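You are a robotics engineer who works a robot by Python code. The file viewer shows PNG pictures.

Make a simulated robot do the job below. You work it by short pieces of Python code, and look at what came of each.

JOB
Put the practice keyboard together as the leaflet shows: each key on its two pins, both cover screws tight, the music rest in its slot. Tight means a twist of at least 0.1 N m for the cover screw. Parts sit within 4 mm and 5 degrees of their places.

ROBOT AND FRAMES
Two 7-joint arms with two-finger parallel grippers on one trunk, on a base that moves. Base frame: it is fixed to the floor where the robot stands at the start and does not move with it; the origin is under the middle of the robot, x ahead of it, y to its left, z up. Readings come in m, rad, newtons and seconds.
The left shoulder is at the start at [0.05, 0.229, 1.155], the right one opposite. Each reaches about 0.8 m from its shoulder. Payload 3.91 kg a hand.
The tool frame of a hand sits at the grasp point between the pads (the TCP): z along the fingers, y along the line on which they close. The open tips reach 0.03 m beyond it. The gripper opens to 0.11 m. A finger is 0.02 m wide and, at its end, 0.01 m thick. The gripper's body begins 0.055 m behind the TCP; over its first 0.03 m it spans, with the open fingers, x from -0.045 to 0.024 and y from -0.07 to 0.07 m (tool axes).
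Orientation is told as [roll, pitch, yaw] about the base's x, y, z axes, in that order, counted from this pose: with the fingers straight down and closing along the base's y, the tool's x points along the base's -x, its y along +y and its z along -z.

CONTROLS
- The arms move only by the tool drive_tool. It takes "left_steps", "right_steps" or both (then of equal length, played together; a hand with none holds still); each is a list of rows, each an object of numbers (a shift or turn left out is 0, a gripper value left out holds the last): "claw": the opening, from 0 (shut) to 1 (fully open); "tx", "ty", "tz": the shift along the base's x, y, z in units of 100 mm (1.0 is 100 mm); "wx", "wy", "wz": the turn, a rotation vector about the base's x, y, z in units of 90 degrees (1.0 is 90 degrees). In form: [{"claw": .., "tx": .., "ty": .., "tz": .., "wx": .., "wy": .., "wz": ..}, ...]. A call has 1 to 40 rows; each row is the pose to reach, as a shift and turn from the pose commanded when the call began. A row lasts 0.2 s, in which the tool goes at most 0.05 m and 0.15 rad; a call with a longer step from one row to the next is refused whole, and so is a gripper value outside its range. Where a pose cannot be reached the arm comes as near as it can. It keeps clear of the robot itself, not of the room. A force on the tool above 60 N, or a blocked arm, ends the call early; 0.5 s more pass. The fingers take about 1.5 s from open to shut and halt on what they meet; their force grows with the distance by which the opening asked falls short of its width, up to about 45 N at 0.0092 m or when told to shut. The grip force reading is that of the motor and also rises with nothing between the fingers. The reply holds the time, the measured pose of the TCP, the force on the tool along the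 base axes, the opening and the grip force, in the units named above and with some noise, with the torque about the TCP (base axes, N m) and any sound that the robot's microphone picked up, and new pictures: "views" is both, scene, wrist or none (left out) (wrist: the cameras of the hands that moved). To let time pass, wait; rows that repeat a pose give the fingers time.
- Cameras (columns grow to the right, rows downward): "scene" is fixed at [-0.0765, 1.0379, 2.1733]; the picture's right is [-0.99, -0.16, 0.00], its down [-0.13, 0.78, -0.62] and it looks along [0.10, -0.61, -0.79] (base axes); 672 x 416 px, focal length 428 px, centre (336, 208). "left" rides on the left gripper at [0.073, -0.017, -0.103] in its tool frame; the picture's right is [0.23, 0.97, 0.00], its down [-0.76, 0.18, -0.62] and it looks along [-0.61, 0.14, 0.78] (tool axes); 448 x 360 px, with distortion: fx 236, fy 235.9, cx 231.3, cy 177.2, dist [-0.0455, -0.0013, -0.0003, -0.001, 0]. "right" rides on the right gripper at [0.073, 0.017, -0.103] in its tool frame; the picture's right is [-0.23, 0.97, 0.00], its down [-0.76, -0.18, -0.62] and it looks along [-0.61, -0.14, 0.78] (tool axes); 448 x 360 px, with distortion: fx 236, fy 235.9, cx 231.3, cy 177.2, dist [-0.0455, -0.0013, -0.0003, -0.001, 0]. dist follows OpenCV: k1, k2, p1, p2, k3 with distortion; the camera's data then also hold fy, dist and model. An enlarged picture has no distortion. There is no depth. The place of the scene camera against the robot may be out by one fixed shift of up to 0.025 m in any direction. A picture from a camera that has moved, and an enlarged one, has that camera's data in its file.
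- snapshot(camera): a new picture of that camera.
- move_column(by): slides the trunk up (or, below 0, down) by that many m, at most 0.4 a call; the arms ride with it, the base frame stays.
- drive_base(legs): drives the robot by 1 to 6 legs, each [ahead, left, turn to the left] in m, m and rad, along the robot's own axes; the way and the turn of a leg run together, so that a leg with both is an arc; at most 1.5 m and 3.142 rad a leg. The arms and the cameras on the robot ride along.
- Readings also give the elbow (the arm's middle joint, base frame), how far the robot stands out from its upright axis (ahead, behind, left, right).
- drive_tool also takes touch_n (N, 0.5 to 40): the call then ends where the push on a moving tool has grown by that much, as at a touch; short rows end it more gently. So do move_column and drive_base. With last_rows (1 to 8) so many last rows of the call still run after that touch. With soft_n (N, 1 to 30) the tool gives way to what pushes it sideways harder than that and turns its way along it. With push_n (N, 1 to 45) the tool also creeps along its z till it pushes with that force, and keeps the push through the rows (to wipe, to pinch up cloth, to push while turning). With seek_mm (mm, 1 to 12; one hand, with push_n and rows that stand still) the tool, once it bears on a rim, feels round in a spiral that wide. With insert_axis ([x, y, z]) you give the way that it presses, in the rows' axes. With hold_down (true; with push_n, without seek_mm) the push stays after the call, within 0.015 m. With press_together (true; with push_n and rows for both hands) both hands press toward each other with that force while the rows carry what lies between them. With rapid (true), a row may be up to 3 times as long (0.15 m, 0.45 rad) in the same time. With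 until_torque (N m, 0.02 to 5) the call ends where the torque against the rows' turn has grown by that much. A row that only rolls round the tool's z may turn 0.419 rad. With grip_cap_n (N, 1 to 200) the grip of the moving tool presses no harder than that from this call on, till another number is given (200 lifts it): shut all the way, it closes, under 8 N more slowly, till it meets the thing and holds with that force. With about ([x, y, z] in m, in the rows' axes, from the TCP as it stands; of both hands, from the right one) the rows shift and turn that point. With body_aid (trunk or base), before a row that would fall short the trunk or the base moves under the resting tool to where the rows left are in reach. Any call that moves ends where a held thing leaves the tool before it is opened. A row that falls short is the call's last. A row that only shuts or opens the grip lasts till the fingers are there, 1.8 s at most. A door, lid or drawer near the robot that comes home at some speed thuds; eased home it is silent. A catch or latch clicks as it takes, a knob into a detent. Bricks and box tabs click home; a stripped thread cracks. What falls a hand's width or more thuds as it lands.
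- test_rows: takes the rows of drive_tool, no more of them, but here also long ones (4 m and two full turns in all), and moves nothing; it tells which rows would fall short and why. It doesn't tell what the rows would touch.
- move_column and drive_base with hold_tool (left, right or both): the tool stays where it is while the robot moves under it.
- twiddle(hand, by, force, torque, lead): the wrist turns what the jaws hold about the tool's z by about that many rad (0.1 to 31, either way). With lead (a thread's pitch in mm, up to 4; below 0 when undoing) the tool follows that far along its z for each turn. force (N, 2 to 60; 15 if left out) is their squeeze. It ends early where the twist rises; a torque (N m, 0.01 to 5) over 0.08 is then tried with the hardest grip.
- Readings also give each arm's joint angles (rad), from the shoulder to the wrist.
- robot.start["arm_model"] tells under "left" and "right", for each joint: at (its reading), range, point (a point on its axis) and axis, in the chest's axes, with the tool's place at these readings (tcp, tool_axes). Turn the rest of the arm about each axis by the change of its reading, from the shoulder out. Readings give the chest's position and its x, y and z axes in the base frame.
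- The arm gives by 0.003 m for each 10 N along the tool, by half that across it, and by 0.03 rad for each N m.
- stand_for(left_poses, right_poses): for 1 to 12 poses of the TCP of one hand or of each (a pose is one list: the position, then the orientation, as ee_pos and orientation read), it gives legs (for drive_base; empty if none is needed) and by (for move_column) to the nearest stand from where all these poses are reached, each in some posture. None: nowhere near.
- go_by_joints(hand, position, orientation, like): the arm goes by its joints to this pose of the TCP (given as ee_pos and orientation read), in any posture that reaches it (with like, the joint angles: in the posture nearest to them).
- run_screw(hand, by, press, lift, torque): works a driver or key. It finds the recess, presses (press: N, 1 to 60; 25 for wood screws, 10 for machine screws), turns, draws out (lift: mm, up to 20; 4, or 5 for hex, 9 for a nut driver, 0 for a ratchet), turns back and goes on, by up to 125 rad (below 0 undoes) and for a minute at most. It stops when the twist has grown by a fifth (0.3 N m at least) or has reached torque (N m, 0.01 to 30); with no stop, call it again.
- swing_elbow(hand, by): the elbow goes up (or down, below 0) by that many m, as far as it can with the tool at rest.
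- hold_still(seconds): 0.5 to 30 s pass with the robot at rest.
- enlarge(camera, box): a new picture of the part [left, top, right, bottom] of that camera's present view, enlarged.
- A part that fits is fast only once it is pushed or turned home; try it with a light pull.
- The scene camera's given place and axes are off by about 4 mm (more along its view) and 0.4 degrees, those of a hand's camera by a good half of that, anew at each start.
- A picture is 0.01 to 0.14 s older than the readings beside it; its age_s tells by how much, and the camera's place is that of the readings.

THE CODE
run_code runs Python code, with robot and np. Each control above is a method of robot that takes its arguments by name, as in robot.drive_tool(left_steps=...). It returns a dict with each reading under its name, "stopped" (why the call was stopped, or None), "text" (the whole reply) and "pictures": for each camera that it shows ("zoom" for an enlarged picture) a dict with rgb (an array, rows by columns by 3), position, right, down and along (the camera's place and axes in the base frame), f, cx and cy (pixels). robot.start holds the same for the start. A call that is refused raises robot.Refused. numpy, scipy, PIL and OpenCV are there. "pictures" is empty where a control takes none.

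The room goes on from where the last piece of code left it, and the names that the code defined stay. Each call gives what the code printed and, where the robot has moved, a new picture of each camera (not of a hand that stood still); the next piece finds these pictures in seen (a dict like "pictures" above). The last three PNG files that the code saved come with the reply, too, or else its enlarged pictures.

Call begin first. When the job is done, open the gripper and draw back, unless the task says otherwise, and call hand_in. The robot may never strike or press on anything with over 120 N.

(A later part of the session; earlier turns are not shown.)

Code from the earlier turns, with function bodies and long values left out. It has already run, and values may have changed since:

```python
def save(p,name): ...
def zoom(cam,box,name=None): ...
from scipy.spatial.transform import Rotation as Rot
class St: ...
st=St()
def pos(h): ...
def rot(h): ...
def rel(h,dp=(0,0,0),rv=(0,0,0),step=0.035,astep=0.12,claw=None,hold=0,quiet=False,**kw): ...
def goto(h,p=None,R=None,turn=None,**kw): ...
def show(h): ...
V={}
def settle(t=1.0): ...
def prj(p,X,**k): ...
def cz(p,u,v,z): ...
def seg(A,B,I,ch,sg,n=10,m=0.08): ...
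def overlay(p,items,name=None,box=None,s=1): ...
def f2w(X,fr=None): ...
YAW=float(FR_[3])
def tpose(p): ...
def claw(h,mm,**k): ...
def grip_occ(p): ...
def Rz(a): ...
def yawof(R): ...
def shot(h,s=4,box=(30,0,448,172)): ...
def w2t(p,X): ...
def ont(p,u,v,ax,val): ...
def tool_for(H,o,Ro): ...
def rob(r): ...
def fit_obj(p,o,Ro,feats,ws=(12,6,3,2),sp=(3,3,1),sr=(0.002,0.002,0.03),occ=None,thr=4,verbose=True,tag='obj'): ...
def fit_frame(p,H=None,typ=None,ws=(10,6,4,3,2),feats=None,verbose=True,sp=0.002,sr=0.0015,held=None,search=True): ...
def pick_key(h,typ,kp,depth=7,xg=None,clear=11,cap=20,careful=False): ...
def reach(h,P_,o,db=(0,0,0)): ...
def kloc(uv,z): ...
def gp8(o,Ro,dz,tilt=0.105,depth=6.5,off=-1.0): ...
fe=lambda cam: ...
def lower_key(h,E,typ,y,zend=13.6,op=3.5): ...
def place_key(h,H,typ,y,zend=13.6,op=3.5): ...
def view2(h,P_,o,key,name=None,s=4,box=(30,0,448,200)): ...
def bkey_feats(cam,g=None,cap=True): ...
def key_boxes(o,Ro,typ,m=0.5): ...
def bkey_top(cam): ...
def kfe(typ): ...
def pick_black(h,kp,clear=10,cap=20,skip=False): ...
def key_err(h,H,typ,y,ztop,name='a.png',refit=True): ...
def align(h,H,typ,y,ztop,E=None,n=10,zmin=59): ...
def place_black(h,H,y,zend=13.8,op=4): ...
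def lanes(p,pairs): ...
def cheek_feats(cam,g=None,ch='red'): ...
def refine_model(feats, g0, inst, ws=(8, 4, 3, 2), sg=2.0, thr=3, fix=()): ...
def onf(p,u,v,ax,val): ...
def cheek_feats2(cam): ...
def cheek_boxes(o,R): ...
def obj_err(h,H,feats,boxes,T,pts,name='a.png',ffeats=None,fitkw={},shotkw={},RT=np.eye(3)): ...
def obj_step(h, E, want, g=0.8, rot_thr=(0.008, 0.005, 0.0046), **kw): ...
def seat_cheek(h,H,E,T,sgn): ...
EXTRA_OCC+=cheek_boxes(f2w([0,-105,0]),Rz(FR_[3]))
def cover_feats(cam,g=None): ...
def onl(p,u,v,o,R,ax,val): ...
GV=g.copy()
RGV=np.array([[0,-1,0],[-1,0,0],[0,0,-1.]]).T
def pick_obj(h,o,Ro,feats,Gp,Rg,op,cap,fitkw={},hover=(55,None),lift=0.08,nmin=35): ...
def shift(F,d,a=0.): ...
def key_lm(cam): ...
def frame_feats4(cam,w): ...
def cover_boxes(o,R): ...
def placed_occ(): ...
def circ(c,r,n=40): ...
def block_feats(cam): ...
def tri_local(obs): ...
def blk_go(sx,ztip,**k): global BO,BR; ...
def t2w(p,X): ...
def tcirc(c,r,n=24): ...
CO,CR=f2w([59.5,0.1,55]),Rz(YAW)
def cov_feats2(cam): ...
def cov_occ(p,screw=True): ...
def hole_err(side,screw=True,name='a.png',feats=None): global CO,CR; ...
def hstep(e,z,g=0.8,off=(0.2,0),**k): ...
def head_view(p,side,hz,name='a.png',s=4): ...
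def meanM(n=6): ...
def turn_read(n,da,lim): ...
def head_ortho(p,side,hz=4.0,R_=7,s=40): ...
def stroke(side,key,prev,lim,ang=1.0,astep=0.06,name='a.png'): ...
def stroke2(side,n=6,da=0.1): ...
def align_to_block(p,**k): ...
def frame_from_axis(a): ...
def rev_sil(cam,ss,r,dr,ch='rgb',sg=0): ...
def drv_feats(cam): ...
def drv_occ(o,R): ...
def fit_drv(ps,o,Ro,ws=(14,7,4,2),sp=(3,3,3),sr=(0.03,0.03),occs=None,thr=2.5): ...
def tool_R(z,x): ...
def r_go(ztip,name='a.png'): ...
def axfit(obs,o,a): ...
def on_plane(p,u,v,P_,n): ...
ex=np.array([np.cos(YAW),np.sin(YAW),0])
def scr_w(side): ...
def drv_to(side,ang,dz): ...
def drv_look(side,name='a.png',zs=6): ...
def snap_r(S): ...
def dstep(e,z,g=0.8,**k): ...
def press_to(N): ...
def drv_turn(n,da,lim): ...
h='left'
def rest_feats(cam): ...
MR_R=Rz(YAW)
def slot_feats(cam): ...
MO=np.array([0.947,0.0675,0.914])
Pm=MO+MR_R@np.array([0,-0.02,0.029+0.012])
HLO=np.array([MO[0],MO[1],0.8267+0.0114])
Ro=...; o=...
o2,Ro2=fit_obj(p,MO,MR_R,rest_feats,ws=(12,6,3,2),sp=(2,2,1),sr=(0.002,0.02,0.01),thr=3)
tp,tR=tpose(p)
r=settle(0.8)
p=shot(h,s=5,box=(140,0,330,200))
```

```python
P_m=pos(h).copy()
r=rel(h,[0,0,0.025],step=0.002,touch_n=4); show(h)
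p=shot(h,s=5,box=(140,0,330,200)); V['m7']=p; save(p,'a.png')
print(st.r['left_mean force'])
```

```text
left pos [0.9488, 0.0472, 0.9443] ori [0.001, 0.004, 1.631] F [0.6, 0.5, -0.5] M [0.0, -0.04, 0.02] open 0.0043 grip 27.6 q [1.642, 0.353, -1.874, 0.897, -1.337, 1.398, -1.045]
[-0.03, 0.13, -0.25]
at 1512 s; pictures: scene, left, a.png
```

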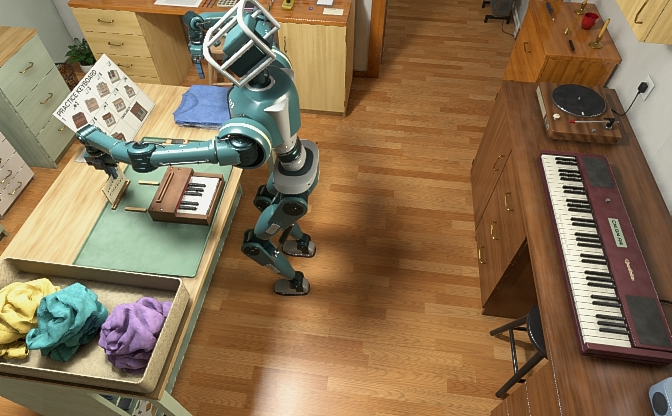

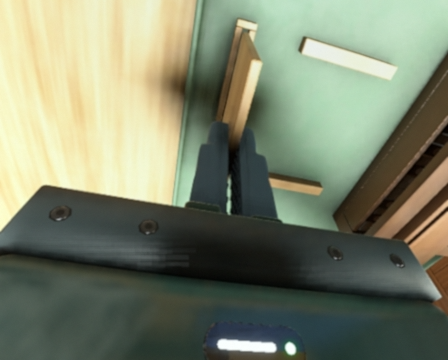

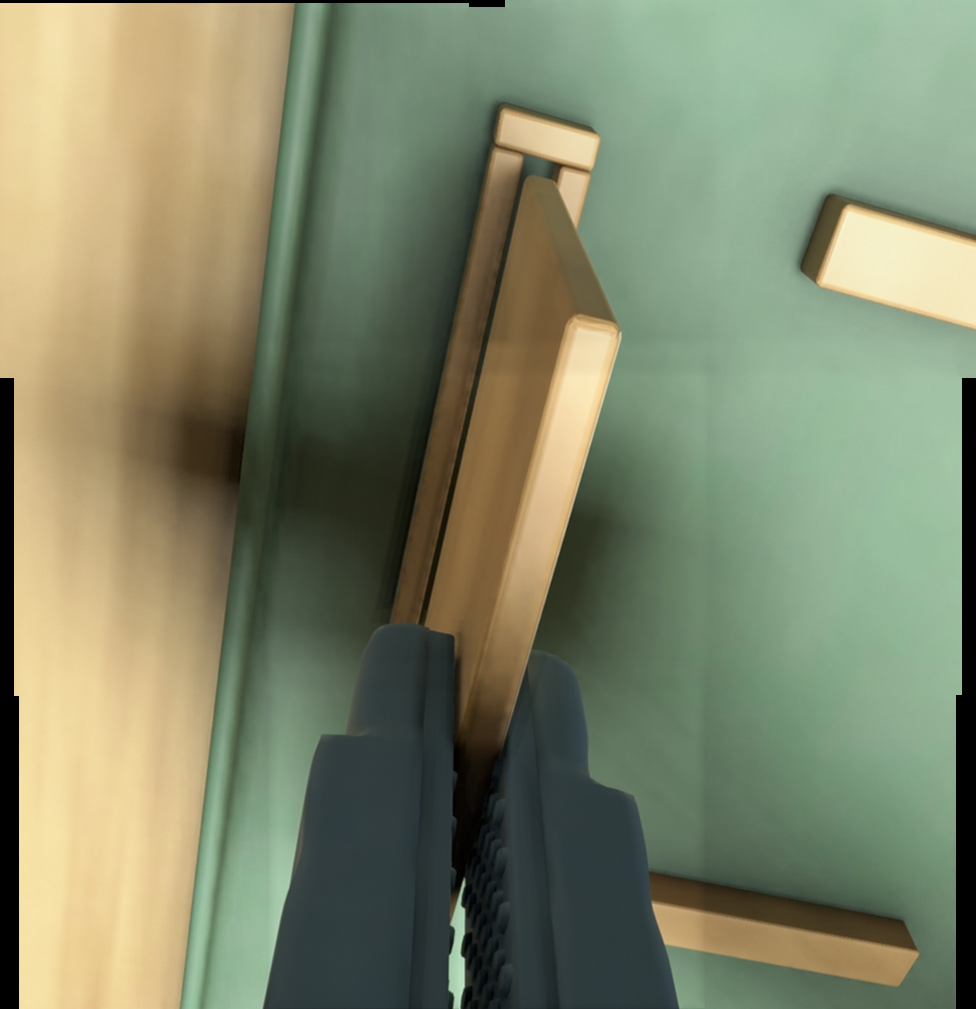

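```python
p=V['m7']; print(tpose(V['m6'])[0])
for z in (89,92,95): print(z,ont(p,526,175,2,z).round(2),ont(p,557,180,2,z).round(2))
for z in (0,2,4): print(z,ont(p,569,313,2,z).round(2),ont(p,622,324,2,z).round(2),'far',ont(p,428,620,2,z+90).round(2),ont(p,503,755,2,z).round(2))
MB=np.array([(ont(p,526,175,2,92)+ont(p,557,180,2,92))/2][0]); print(MB)
rel(h,[0,0,1.02-pos(h)[2]],step=0.012)
Pt=f2w([59.5+19.95,0.1-70+MB[0],55+11.4+92+8])
goto(h,[Pt[0],Pt[1],1.02],Rz(YAW)@RGV,step=0.02); r=goto(h,Pt,Rz(YAW)@RGV,step=0.004,touch_n=3); show(h)
def rest_err(name='a.png'):
    p=shot(h,s=4,box=(90,0,380,150)); tp,tR=tpose(p)
    occ=grip_occ(p)+[(CO,CR,(-49,-114.3,-8.5),(49,114.3,-0.6))]+EXTRA_OCC+[(tp,tR,(MB[0]-141,-3.2,1),(MB[0]+0.7,3.2,92.7))]
    o,Ro=fit_obj(p,f2w([59.5,0.1,55]),Rz(YAW),cover_feats,ws=(14,7,4,2),sp=(2,2,1.0),sr=(0.004,0.004,0.006),thr=2,occ=occ); p['cov']=(o,Ro)
    B=t2w(p,[MB,[MB[0]-140,MBF,92]]); E_=(B-o)@Ro*1000-np.array([[19.95,-70,0],[19.95,70,0]]); tilt=Rot.from_matrix(Ro.T@tR@RGV.T).as_rotvec()
    print('err',E_[0].round(2),E_[1].round(2),'tilt',(tilt*1000).round(1),'F',st.r['left_mean force'],st.r['left_moment'])
    if name: overlay(p,[(p['pts_obj'],(255,0,0)),(prj(p,t2w(p,[MB+[0,2.4,0],MB-[0,2.4,0]])),(0,255,0))],name,s=1.5)
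    return p,E_,tilt
MBF=MB[1]
p,E_,tilt=rest_err()
```

```text
[0.9484 0.0473 0.9184]
89 [52.07 -2.76 89.  ] [52.49  1.7  89.  ]
92 [51.76 -2.55 92.  ] [52.19  1.98 92.  ]
95 [51.45 -2.34 95.  ] [51.89  2.26 95.  ]
0 [52.73 -3.02  0.  ] [52.93  1.44  0.  ] far [-18.1   -2.16  90.  ] [10.78  2.12  0.  ]
2 [52.36 -2.77  2.  ] [52.57  1.78  2.  ] far [-19.03  -2.01  92.  ] [9.6  2.47 2.  ]
4 [51.99 -2.52  4.  ] [52.2   2.12  4.  ] far [-19.96  -1.87  94.  ] [8.41 2.82 4.  ]
[51.976 -0.285 92.   ]
left pos [0.7415, 0.036, 1.0063] ori [-0.003, 0.003, 1.623] F [0.2, -0.5, -0.4] M [-0.03, 0.0, -0.01] open 0.0043 grip 27.5 q [1.918, 0.84, -1.888, 2.014, -1.388, 1.422, -0.443]
obj fit n 84 inl 62 med 0.27 d [-0.59  0.09 -0.04  3.66  0.02 -4.82]
err [-0.68 -0.3  17.92] [-0.62 -0.31 17.07] tilt [-6.  -4.1 -0.4] F [0.04, -0.01, -0.77] [0.01, 0.0, -0.03]
at 1518 s; pictures: scene, left, a.png
```

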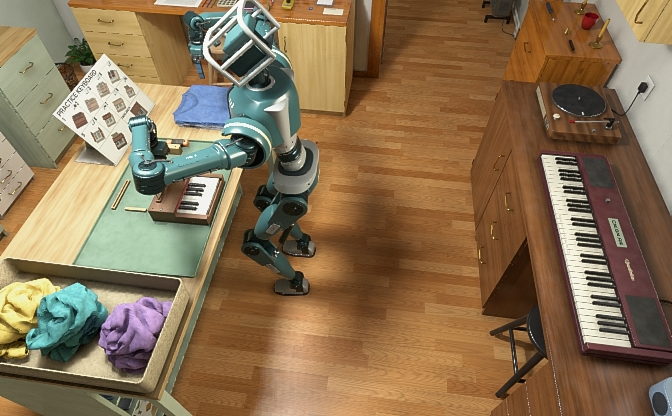

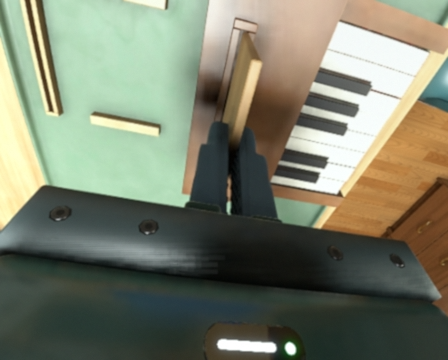

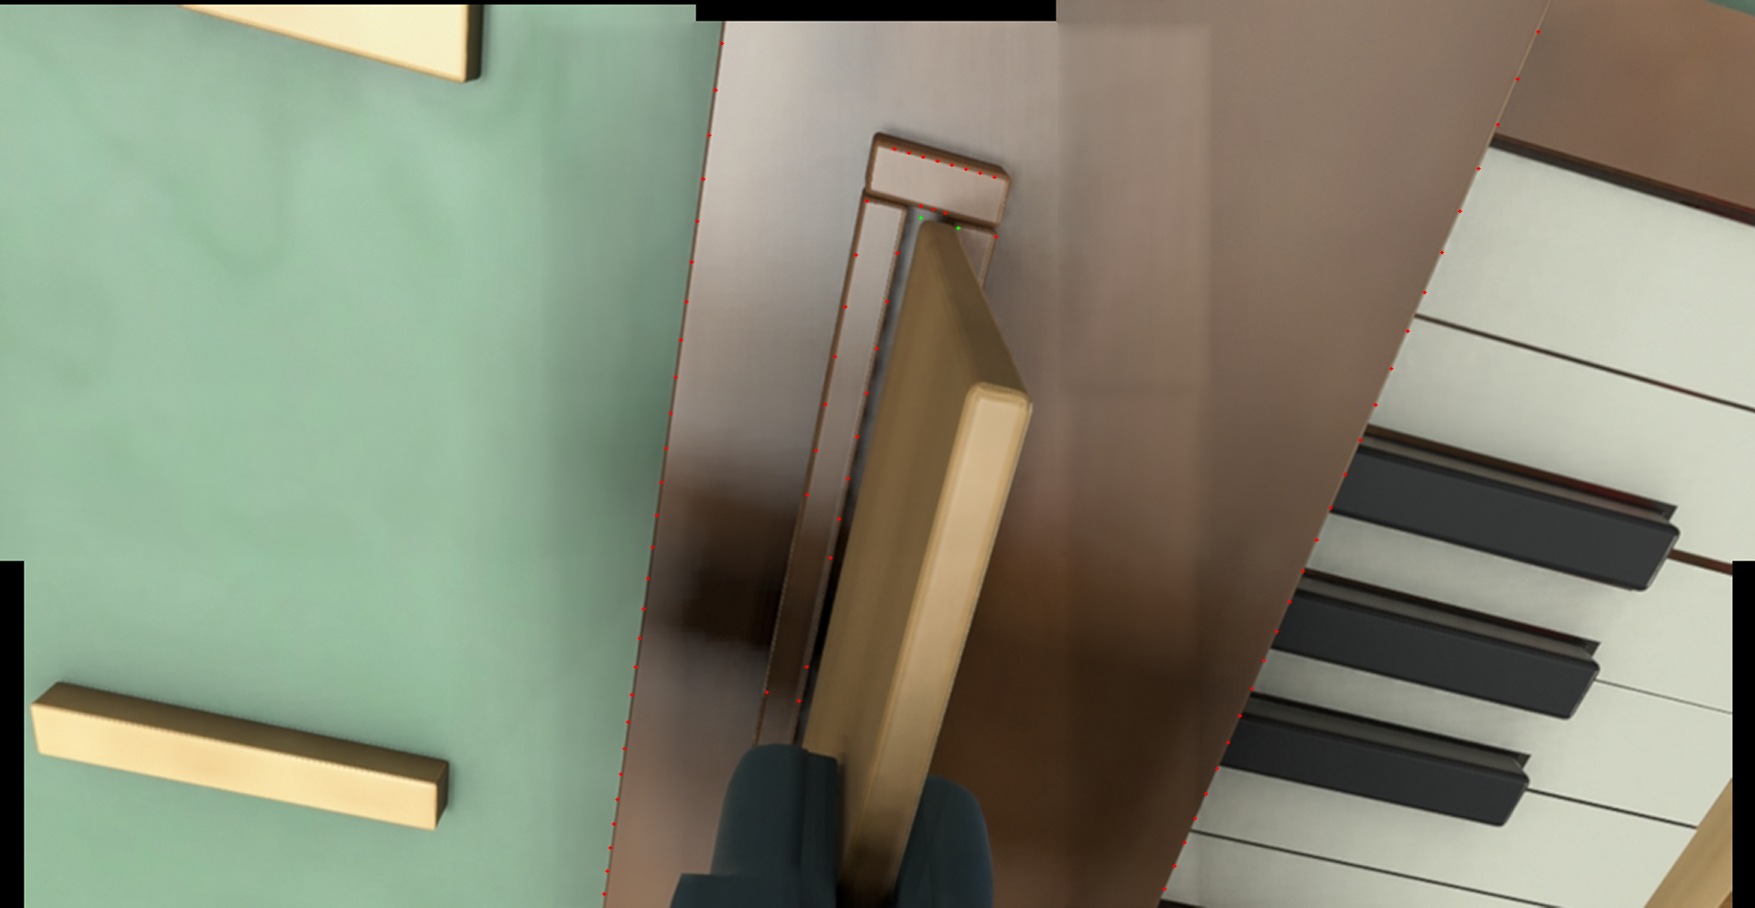

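```python
MBF=0.6
def rstep(E_,z,**k):
    m=E_.mean(0); yaw=(E_[1,0]-E_[0,0])/140  # +: far end too far back -> turn left
    d=np.array([0,0,z])-m; d[:2]*=0.8; rv=np.array([0,0,0.8*yaw if abs(yaw)>0.0045 else 0])
    mid=pos(h)+rot(h)@np.array([MB[0]-70,0,92])/1000
    return rel(h,Rz(YAW)@d/1000-np.cross(rv,mid-pos(h)),rv,step=k.pop('step',0.001),touch_n=k.pop('touch_n',2.5),**k)
p,E_,tilt=rest_err(None)
for i in range(4):
    r=rstep(E_,13.5); p,E_,tilt=rest_err()
    if np.abs(E_[:,:2]).max()<0.6: break
```

```text
obj fit n 84 inl 62 med 0.34 d [-0.6   0.08 -0.    3.72  0.03 -4.88]
err [-0.65 -0.29 17.98] [-1.49 -0.29 17.13] tilt [-6.1 -4.2 -0.3] F [-0.33, 0.35, 0.08] [-0.01, 0.0, 0.0]
obj fit n 76 inl 64 med 0.24 d [-0.18 -0.36  0.13  4.21  0.71 -5.6 ]
err [ 0.43 -0.33 14.1 ] [-0.45 -0.33 13.17] tilt [-6.7 -4.8 -0. ] F [-0.12, 0.13, -0.58] [-0.03, -0.02, 0.0]
at 1521 s; pictures: scene, left, a.png
```

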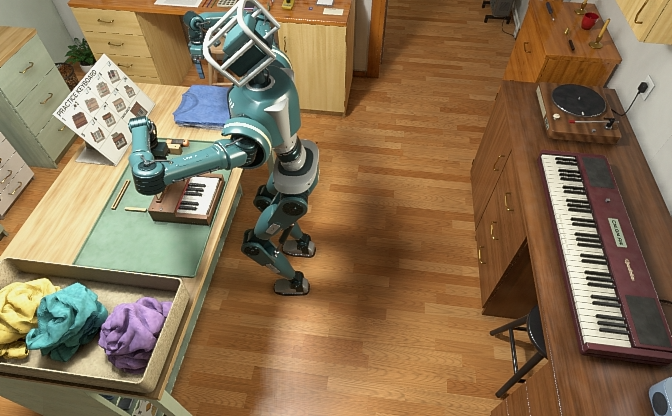

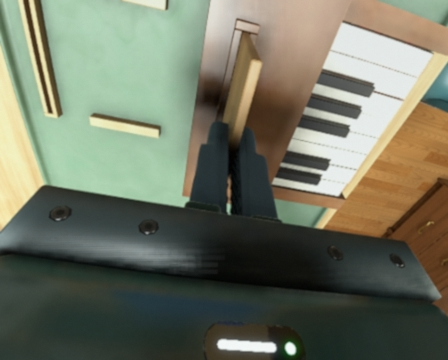

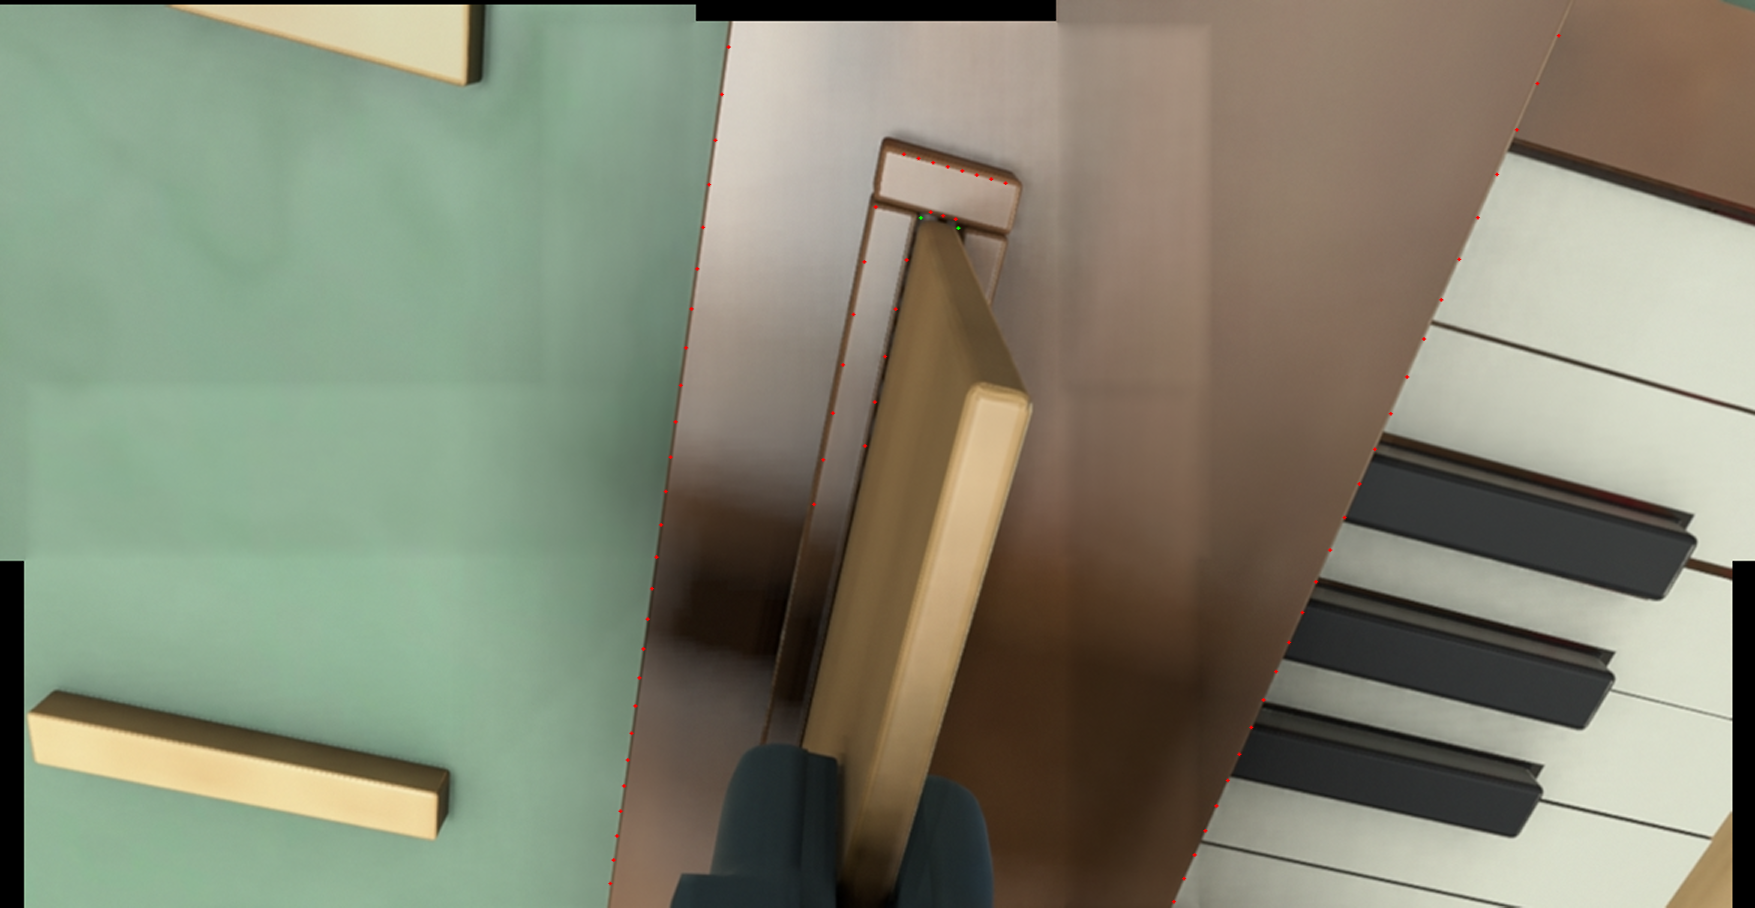

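```python
for z in (7,-2):
    r=rstep(E_,z,step=0.0008,touch_n=3); p,E_,tilt=rest_err()
    if r['stopped']: break
show(h)
```

```text
STOPPED stopped in row 5 (left hand): the force on the tool changed by as much as was asked; the commanded pose now lies on the row's line, as far along as the tool got
obj fit n 68 inl 56 med 0.25 d [-0.28 -0.86  0.97  4.5   0.42 -5.97]
err [ 0.61 -0.36 12.79] [-0.26 -0.36 11.85] tilt [-6.6 -4.3 -0. ] F [-0.25, 0.39, 0.08] [-0.02, 0.01, 0.0]
left pos [0.7423, 0.0344, 1.0004] ori [-0.003, 0.003, 1.623] F [-0.3, -1.0, 0.4] M [-0.02, 0.01, 0.0] open 0.0043 grip 27.0 q [1.906, 0.838, -1.892, 2.011, -1.4, 1.414, -0.443]
at 1523 s; pictures: scene, a.png
```

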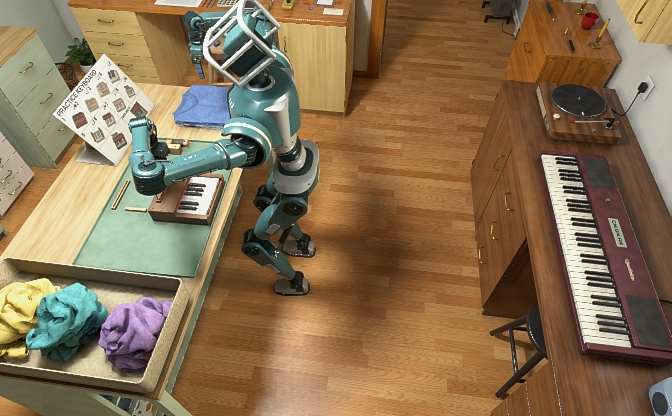

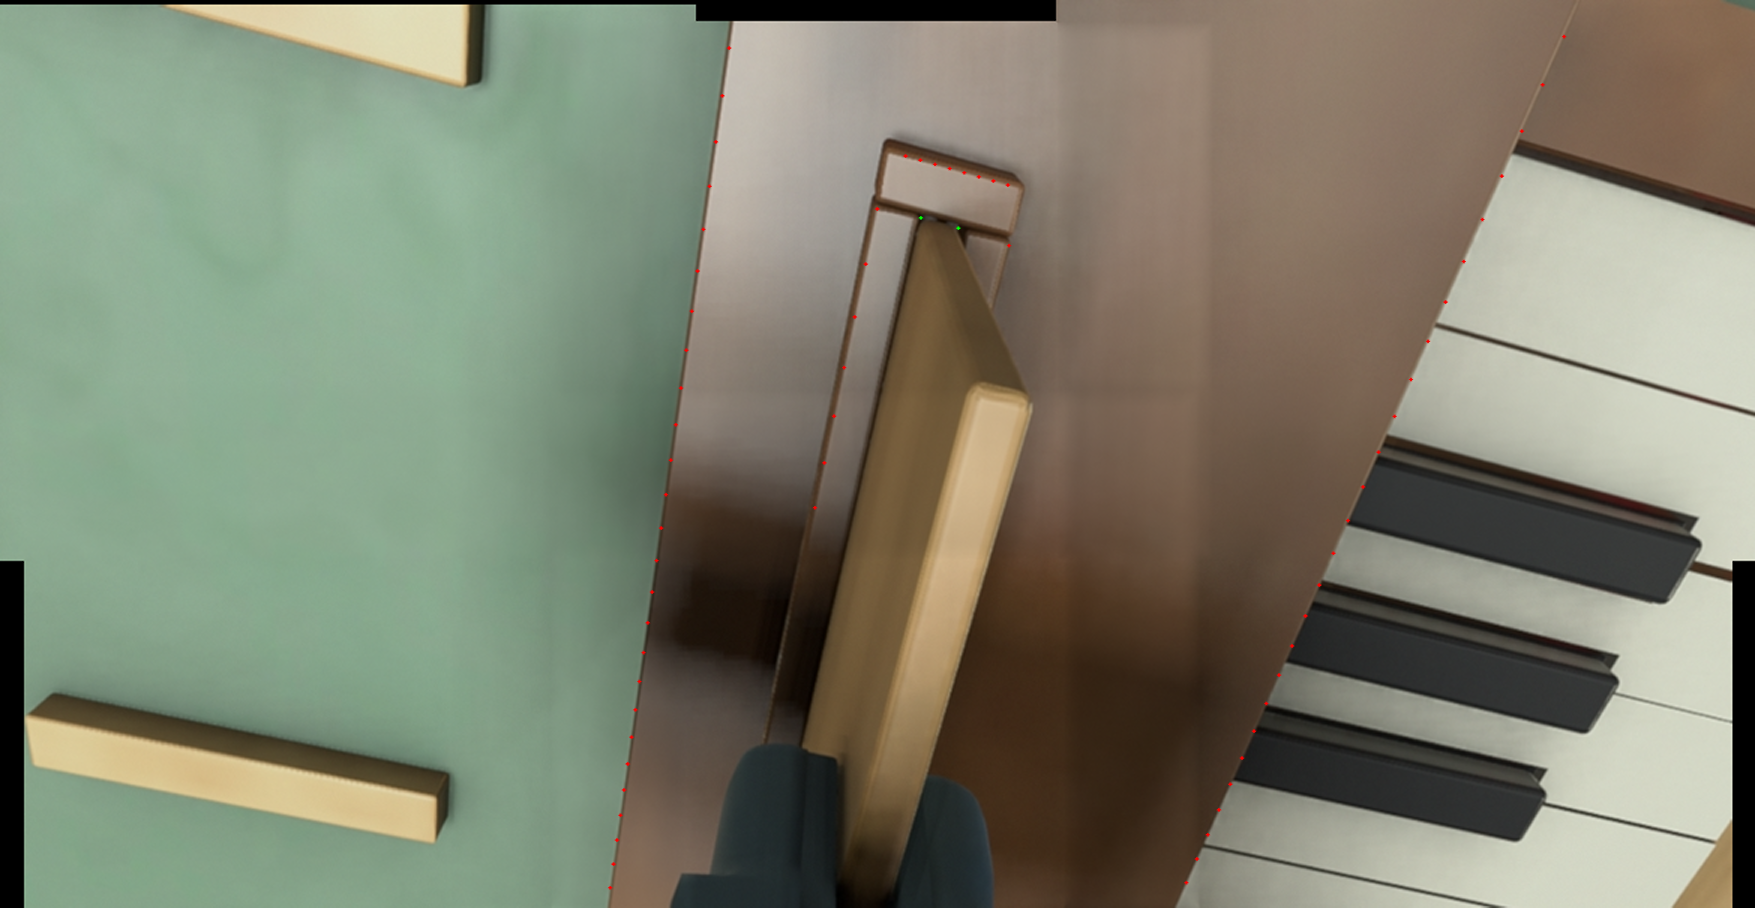

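```python
rel(h,[0,0,0.0015],step=0.001)
for i in range(5):
    p,E_,tilt=rest_err()
    if np.abs(E_[:,0]).max()<0.35 and abs(E_[0,1])<0.45: break
    rstep(E_,13.8)
r=rel(h,[0,0,-0.007],step=0.0008,touch_n=3); p,E_,tilt=rest_err()
```

```text
obj fit n 71 inl 58 med 0.27 d [-0.23  0.64  0.3   4.37  0.2  -4.48]
err [ 0.62 -0.34 13.48] [-0.2  -0.34 12.71] tilt [-5.5 -2.6 -0.4] F [-0.02, 0.07, -0.48] [-0.04, 0.01, 0.02]
obj fit n 83 inl 61 med 0.31 d [-0.49  0.58  0.08  4.53 -0.24 -6.37]
err [-0.56  0.59 14.42] [-0.14  0.59 13.56] tilt [-6.1  4.7 -9.4] F [0.08, -0.27, -0.08] [-0.04, 0.01, -0.02]
obj fit n 80 inl 58 med 0.35 d [ 0.47  0.24  0.42  4.13  0.05 -4.97]
err [-0.42 -0.47 14.33] [-0.01 -0.47 13.34] tilt [-7.1  4.5 -9.3] F [-0.09, -0.4, -0.54] [0.0, 0.01, -0.02]
obj fit n 81 inl 57 med 0.4 d [ 0.47  0.21  0.48  4.15  0.15 -4.97]
err [-0.41 -0.43 14.37] [-0.01 -0.43 13.38] tilt [-7.   4.3 -9.2] F [-0.13, 0.1, -0.25] [-0.02, 0.0, 0.01]
obj fit n 83 inl 62 med 0.34 d [-1.01  0.45  0.69  4.39 -0.24 -5.49]
err [-0.55  0.61 14.09] [-0.1   0.61 13.25] tilt [-6.   4.8 -9.5] F [-0.22, -0.18, -0.59] [0.01, -0.01, 0.03]
STOPPED stopped in row 7 (left hand): the force on the tool changed by as much as was asked; the commanded pose now lies on the row's line, as far along as the tool got
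obj fit n 75 inl 62 med 0.3 d [ 0.79  0.83 -0.1   5.1   0.19 -5.97]
err [ 0.16 -0.07 12.82] [ 0.55 -0.07 11.88] tilt [-6.7  2.9 -9.1] F [0.2, 0.07, 0.49] [0.03, -0.06, 0.02]
at 1531 s; pictures: scene, a.png
```

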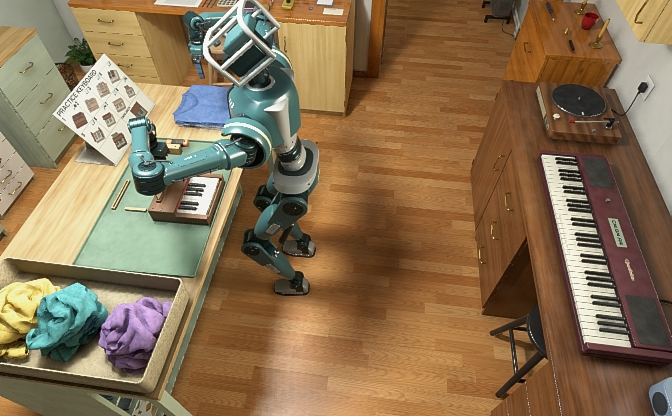

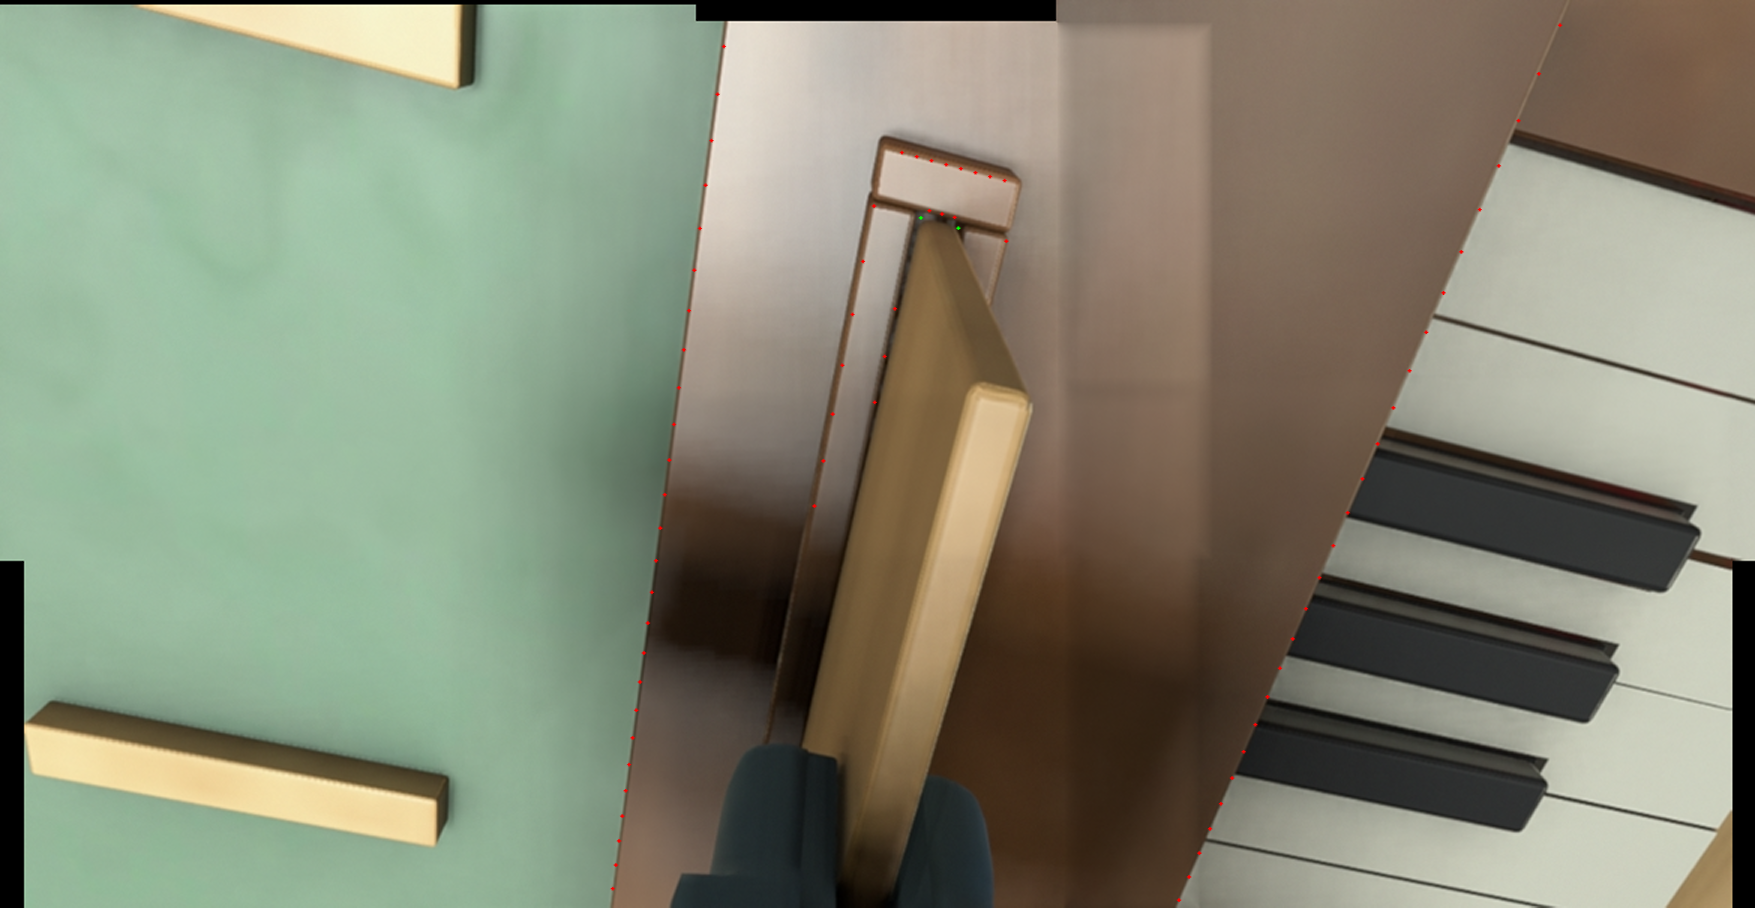

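```python
z=zoom('scene',[140,165,200,215]); save(z,'b.png')
rel(h,[0,0,0.001],step=0.001)
ab=[float(v) for v in rot(h)@MB/1000]
rel(h,[0,0,0],ex*0.04+np.array([0,0,0.004]),astep=0.02,about=ab,touch_n=3)
for i in range(4):
    p,E_,tilt=rest_err()
    if abs(E_[0,0])<0.45 and abs(E_[0,1]-0.1)<0.5: break
    rel(h,Rz(YAW)@np.array([-0.8*E_[0,0],-0.8*(E_[0,1]-0.1),0])/1000,step=0.001,touch_n=3)
r=rel(h,[0,0,-(E_[0,2]-9.0)/1000],step=0.0007,touch_n=3); p,E_,tilt=rest_err()
```

```text
obj fit n 74 inl 60 med 0.31 d [ 0.36  0.46 -0.39  4.48 -0.39 -5.45]
err [ 0.52  0.15 13.81] [ 0.89  0.08 18.12] tilt [30.7  1.4 -8.9] F [0.2, 0.05, -0.58] [-0.04, 0.02, -0.02]
obj fit n 73 inl 60 med 0.3 d [ 0.36  0.5  -0.33  4.4  -0.34 -5.34]
err [ 0.48  0.18 13.75] [ 0.84  0.12 18.05] tilt [30.7  1.5 -8.9] F [0.26, -0.08, -0.47] [0.01, -0.02, 0.0]
obj fit n 74 inl 59 med 0.3 d [ 0.37  0.55 -0.35  4.42 -0.45 -5.35]
err [ 0.49  0.14 13.77] [ 0.86  0.08 18.07] tilt [30.8  1.5 -9. ] F [0.14, -0.13, -0.29] [0.01, 0.0, 0.01]
obj fit n 82 inl 60 med 0.36 d [ 0.1   0.92  0.5   4.   -0.93 -6.92]
err [-0.55  0.04 13.5 ] [-0.1  -0.03 17.96] tilt [31.9  1.9 -9.5] F [-0.06, -0.19, -0.33] [0.03, -0.03, 0.01]
STOPPED stopped in row 5 (left hand): the force on the tool changed by as much as was asked; the commanded pose now lies on the row's line, as far along as the tool got
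obj fit n 81 inl 58 med 0.29 d [ 0.82 -0.86  0.61  2.94 -1.94 -7.26]
err [-0.4  -0.73 12.47] [ 0.13 -0.8  16.87] tilt [ 31.4   4.3 -10. ] F [0.42, 0.2, -0.04] [-0.05, 0.0, 0.03]
at 1539 s; pictures: scene, left, b.png, a.png
```

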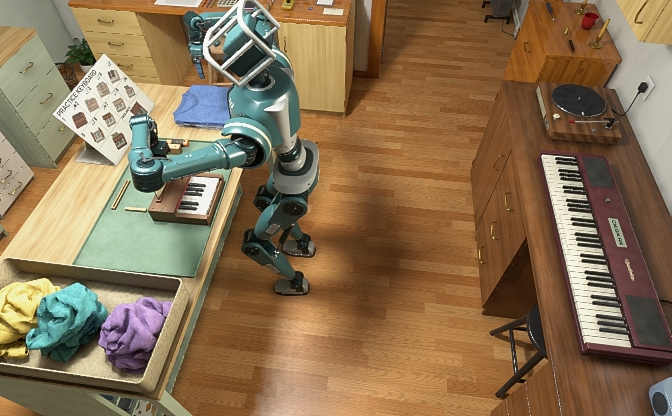

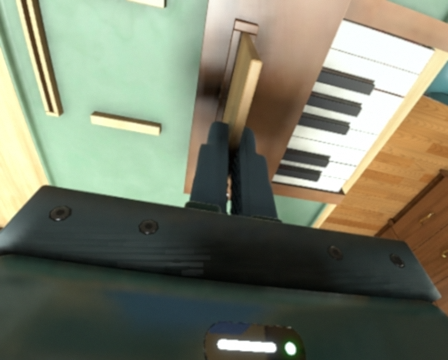

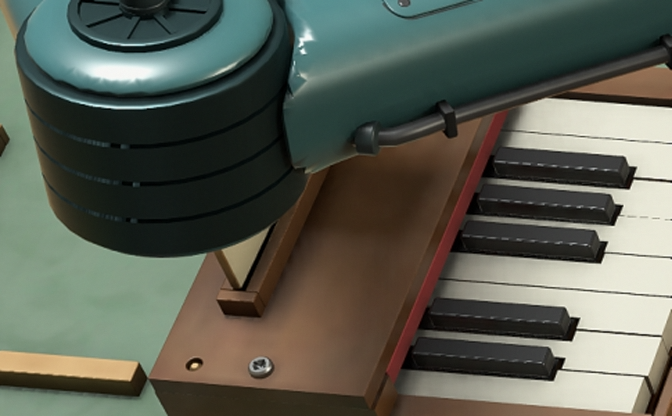

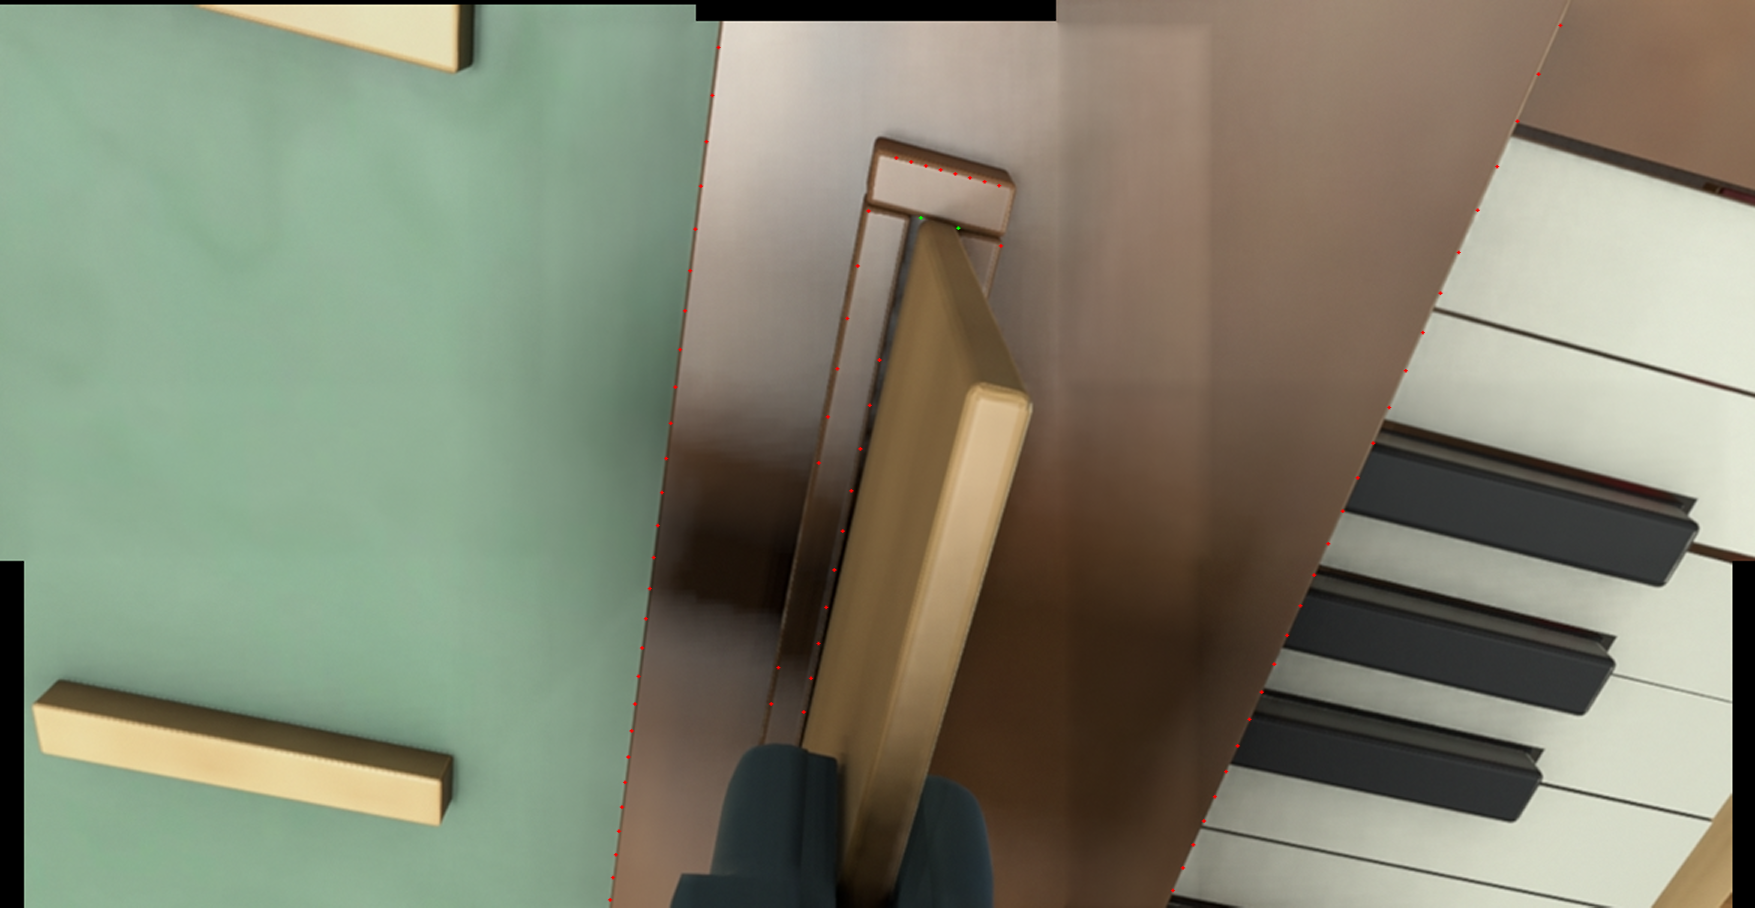

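```python
for k in range(5):
    rel(h,Rz(YAW)@np.array([-0.6*E_[0,0],2.5-E_[0,1],13.6-E_[0,2]])/1000,step=0.001)
    p,E_,tilt=rest_err(None)
    r=rel(h,Rz(YAW)@np.array([-0.5*E_[0,0],0,10.0-E_[0,2]])/1000,step=0.0007,touch_n=3); p,E_,tilt=rest_err()
    if E_[0,2]<11.6: break
```

```text
obj fit n 83 inl 63 med 0.31 d [-1.09 -0.53  1.42  3.05 -1.43 -4.27]
err [-0.08  3.08 12.95] [ 0.5   3.01 17.6 ] tilt [ 33.2   5.3 -10.4] F [0.26, -0.08, -0.19] [-0.02, -0.01, 0.01]
obj fit n 80 inl 58 med 0.31 d [-0.73  0.18  0.17  2.66  0.09 -3.58]
err [-0.04  3.07 10.39] [ 0.55  3.   15.  ] tilt [ 32.9   4.2 -10.5] F [-0.16, 0.37, -0.24] [0.0, 0.03, 0.01]
at 1542 s; pictures: scene, left, a.png
```

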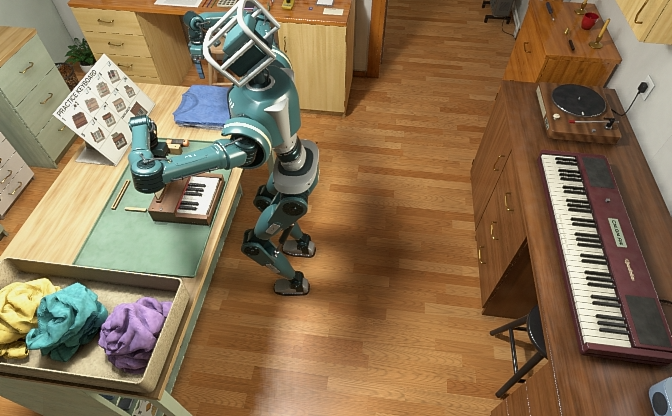

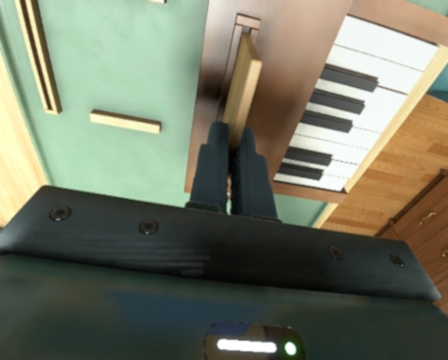

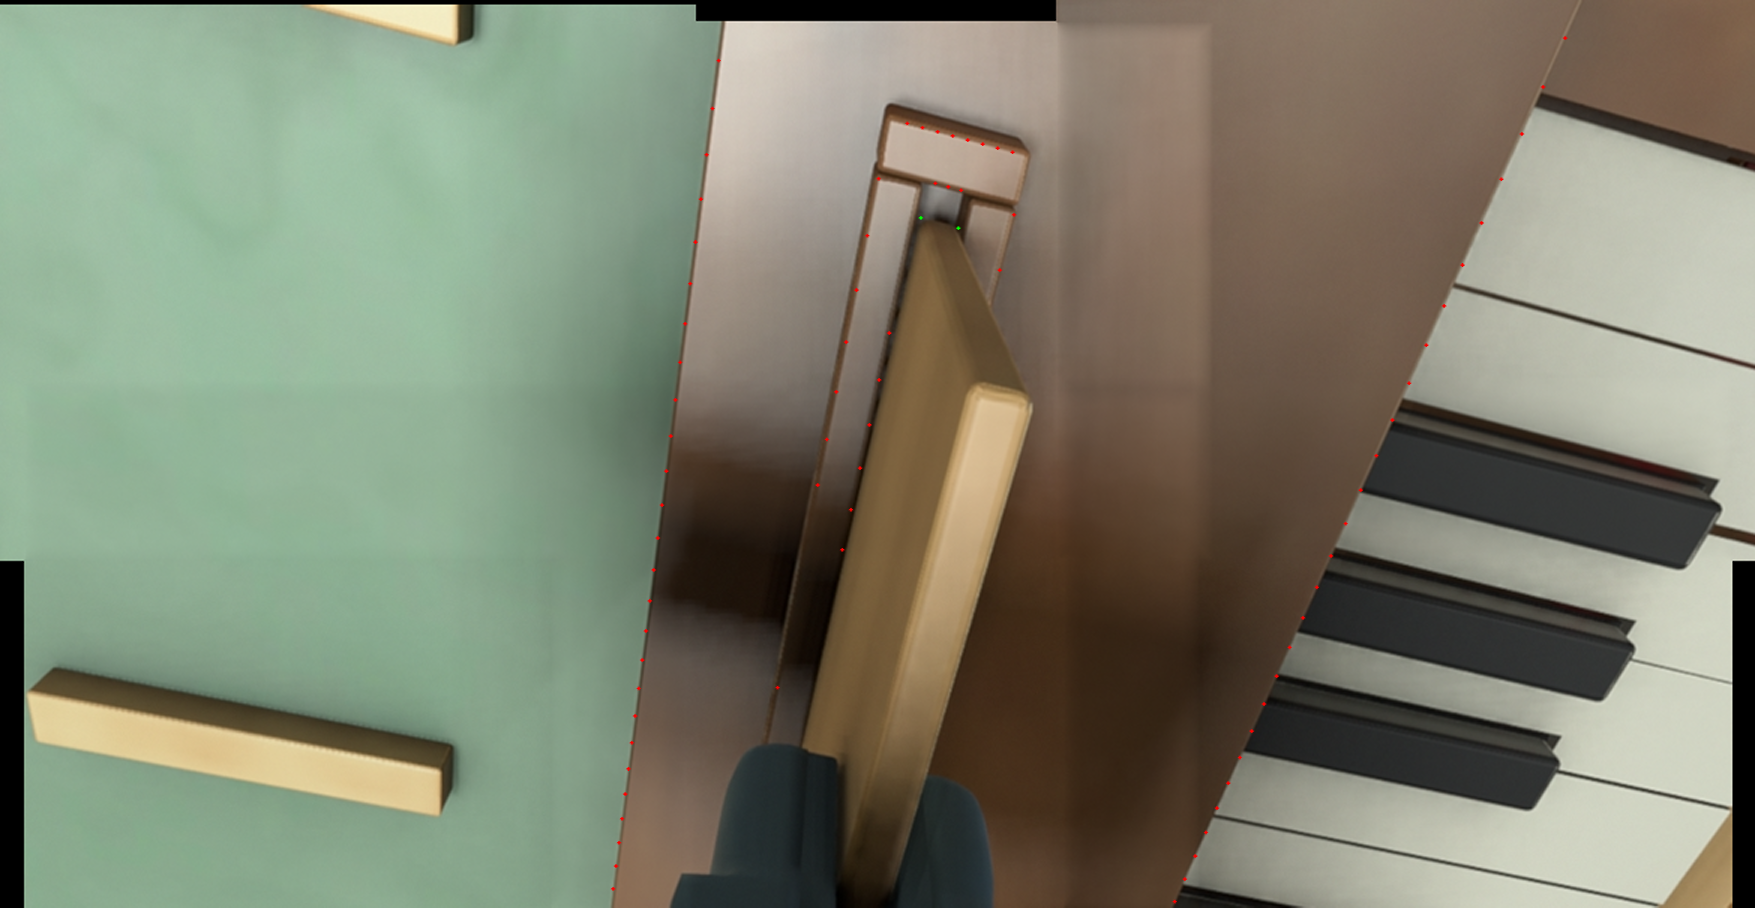

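```python
r=rel(h,[0,0,-0.0012],step=0.0006,touch_n=3)
r=rel(h,Rz(YAW)@np.array([0,-0.4-E_[0,1],0])/1000,step=0.0006,touch_n=2.5); p,E_,tilt=rest_err(None)
r=rel(h,Rz(YAW)@np.array([-0.2,-0.5*(E_[0,1]+0.3),5.0-E_[0,2]])/1000,step=0.0006,touch_n=4); p,E_,tilt=rest_err()
```

```text
obj fit n 76 inl 61 med 0.31 d [-0.15  0.91  2.76  4.79 -1.36 -4.36]
err [-0.16 -0.37  9.33] [ 0.29 -0.46 14.26] tilt [35.2  3.6 -9.5] F [-0.25, 0.1, 0.1] [0.02, 0.08, 0.01]
obj fit n 73 inl 57 med 0.28 d [-0.29 -1.37  1.65  3.3   0.3  -5.88]
err [-0.39 -0.23  5.29] [-0.11 -0.31  9.96] tilt [33.3  3.4 -8.2] F [0.08, 0.13, -0.26] [-0.01, 0.01, 0.05]
at 1547 s; pictures: scene, left, a.png
```

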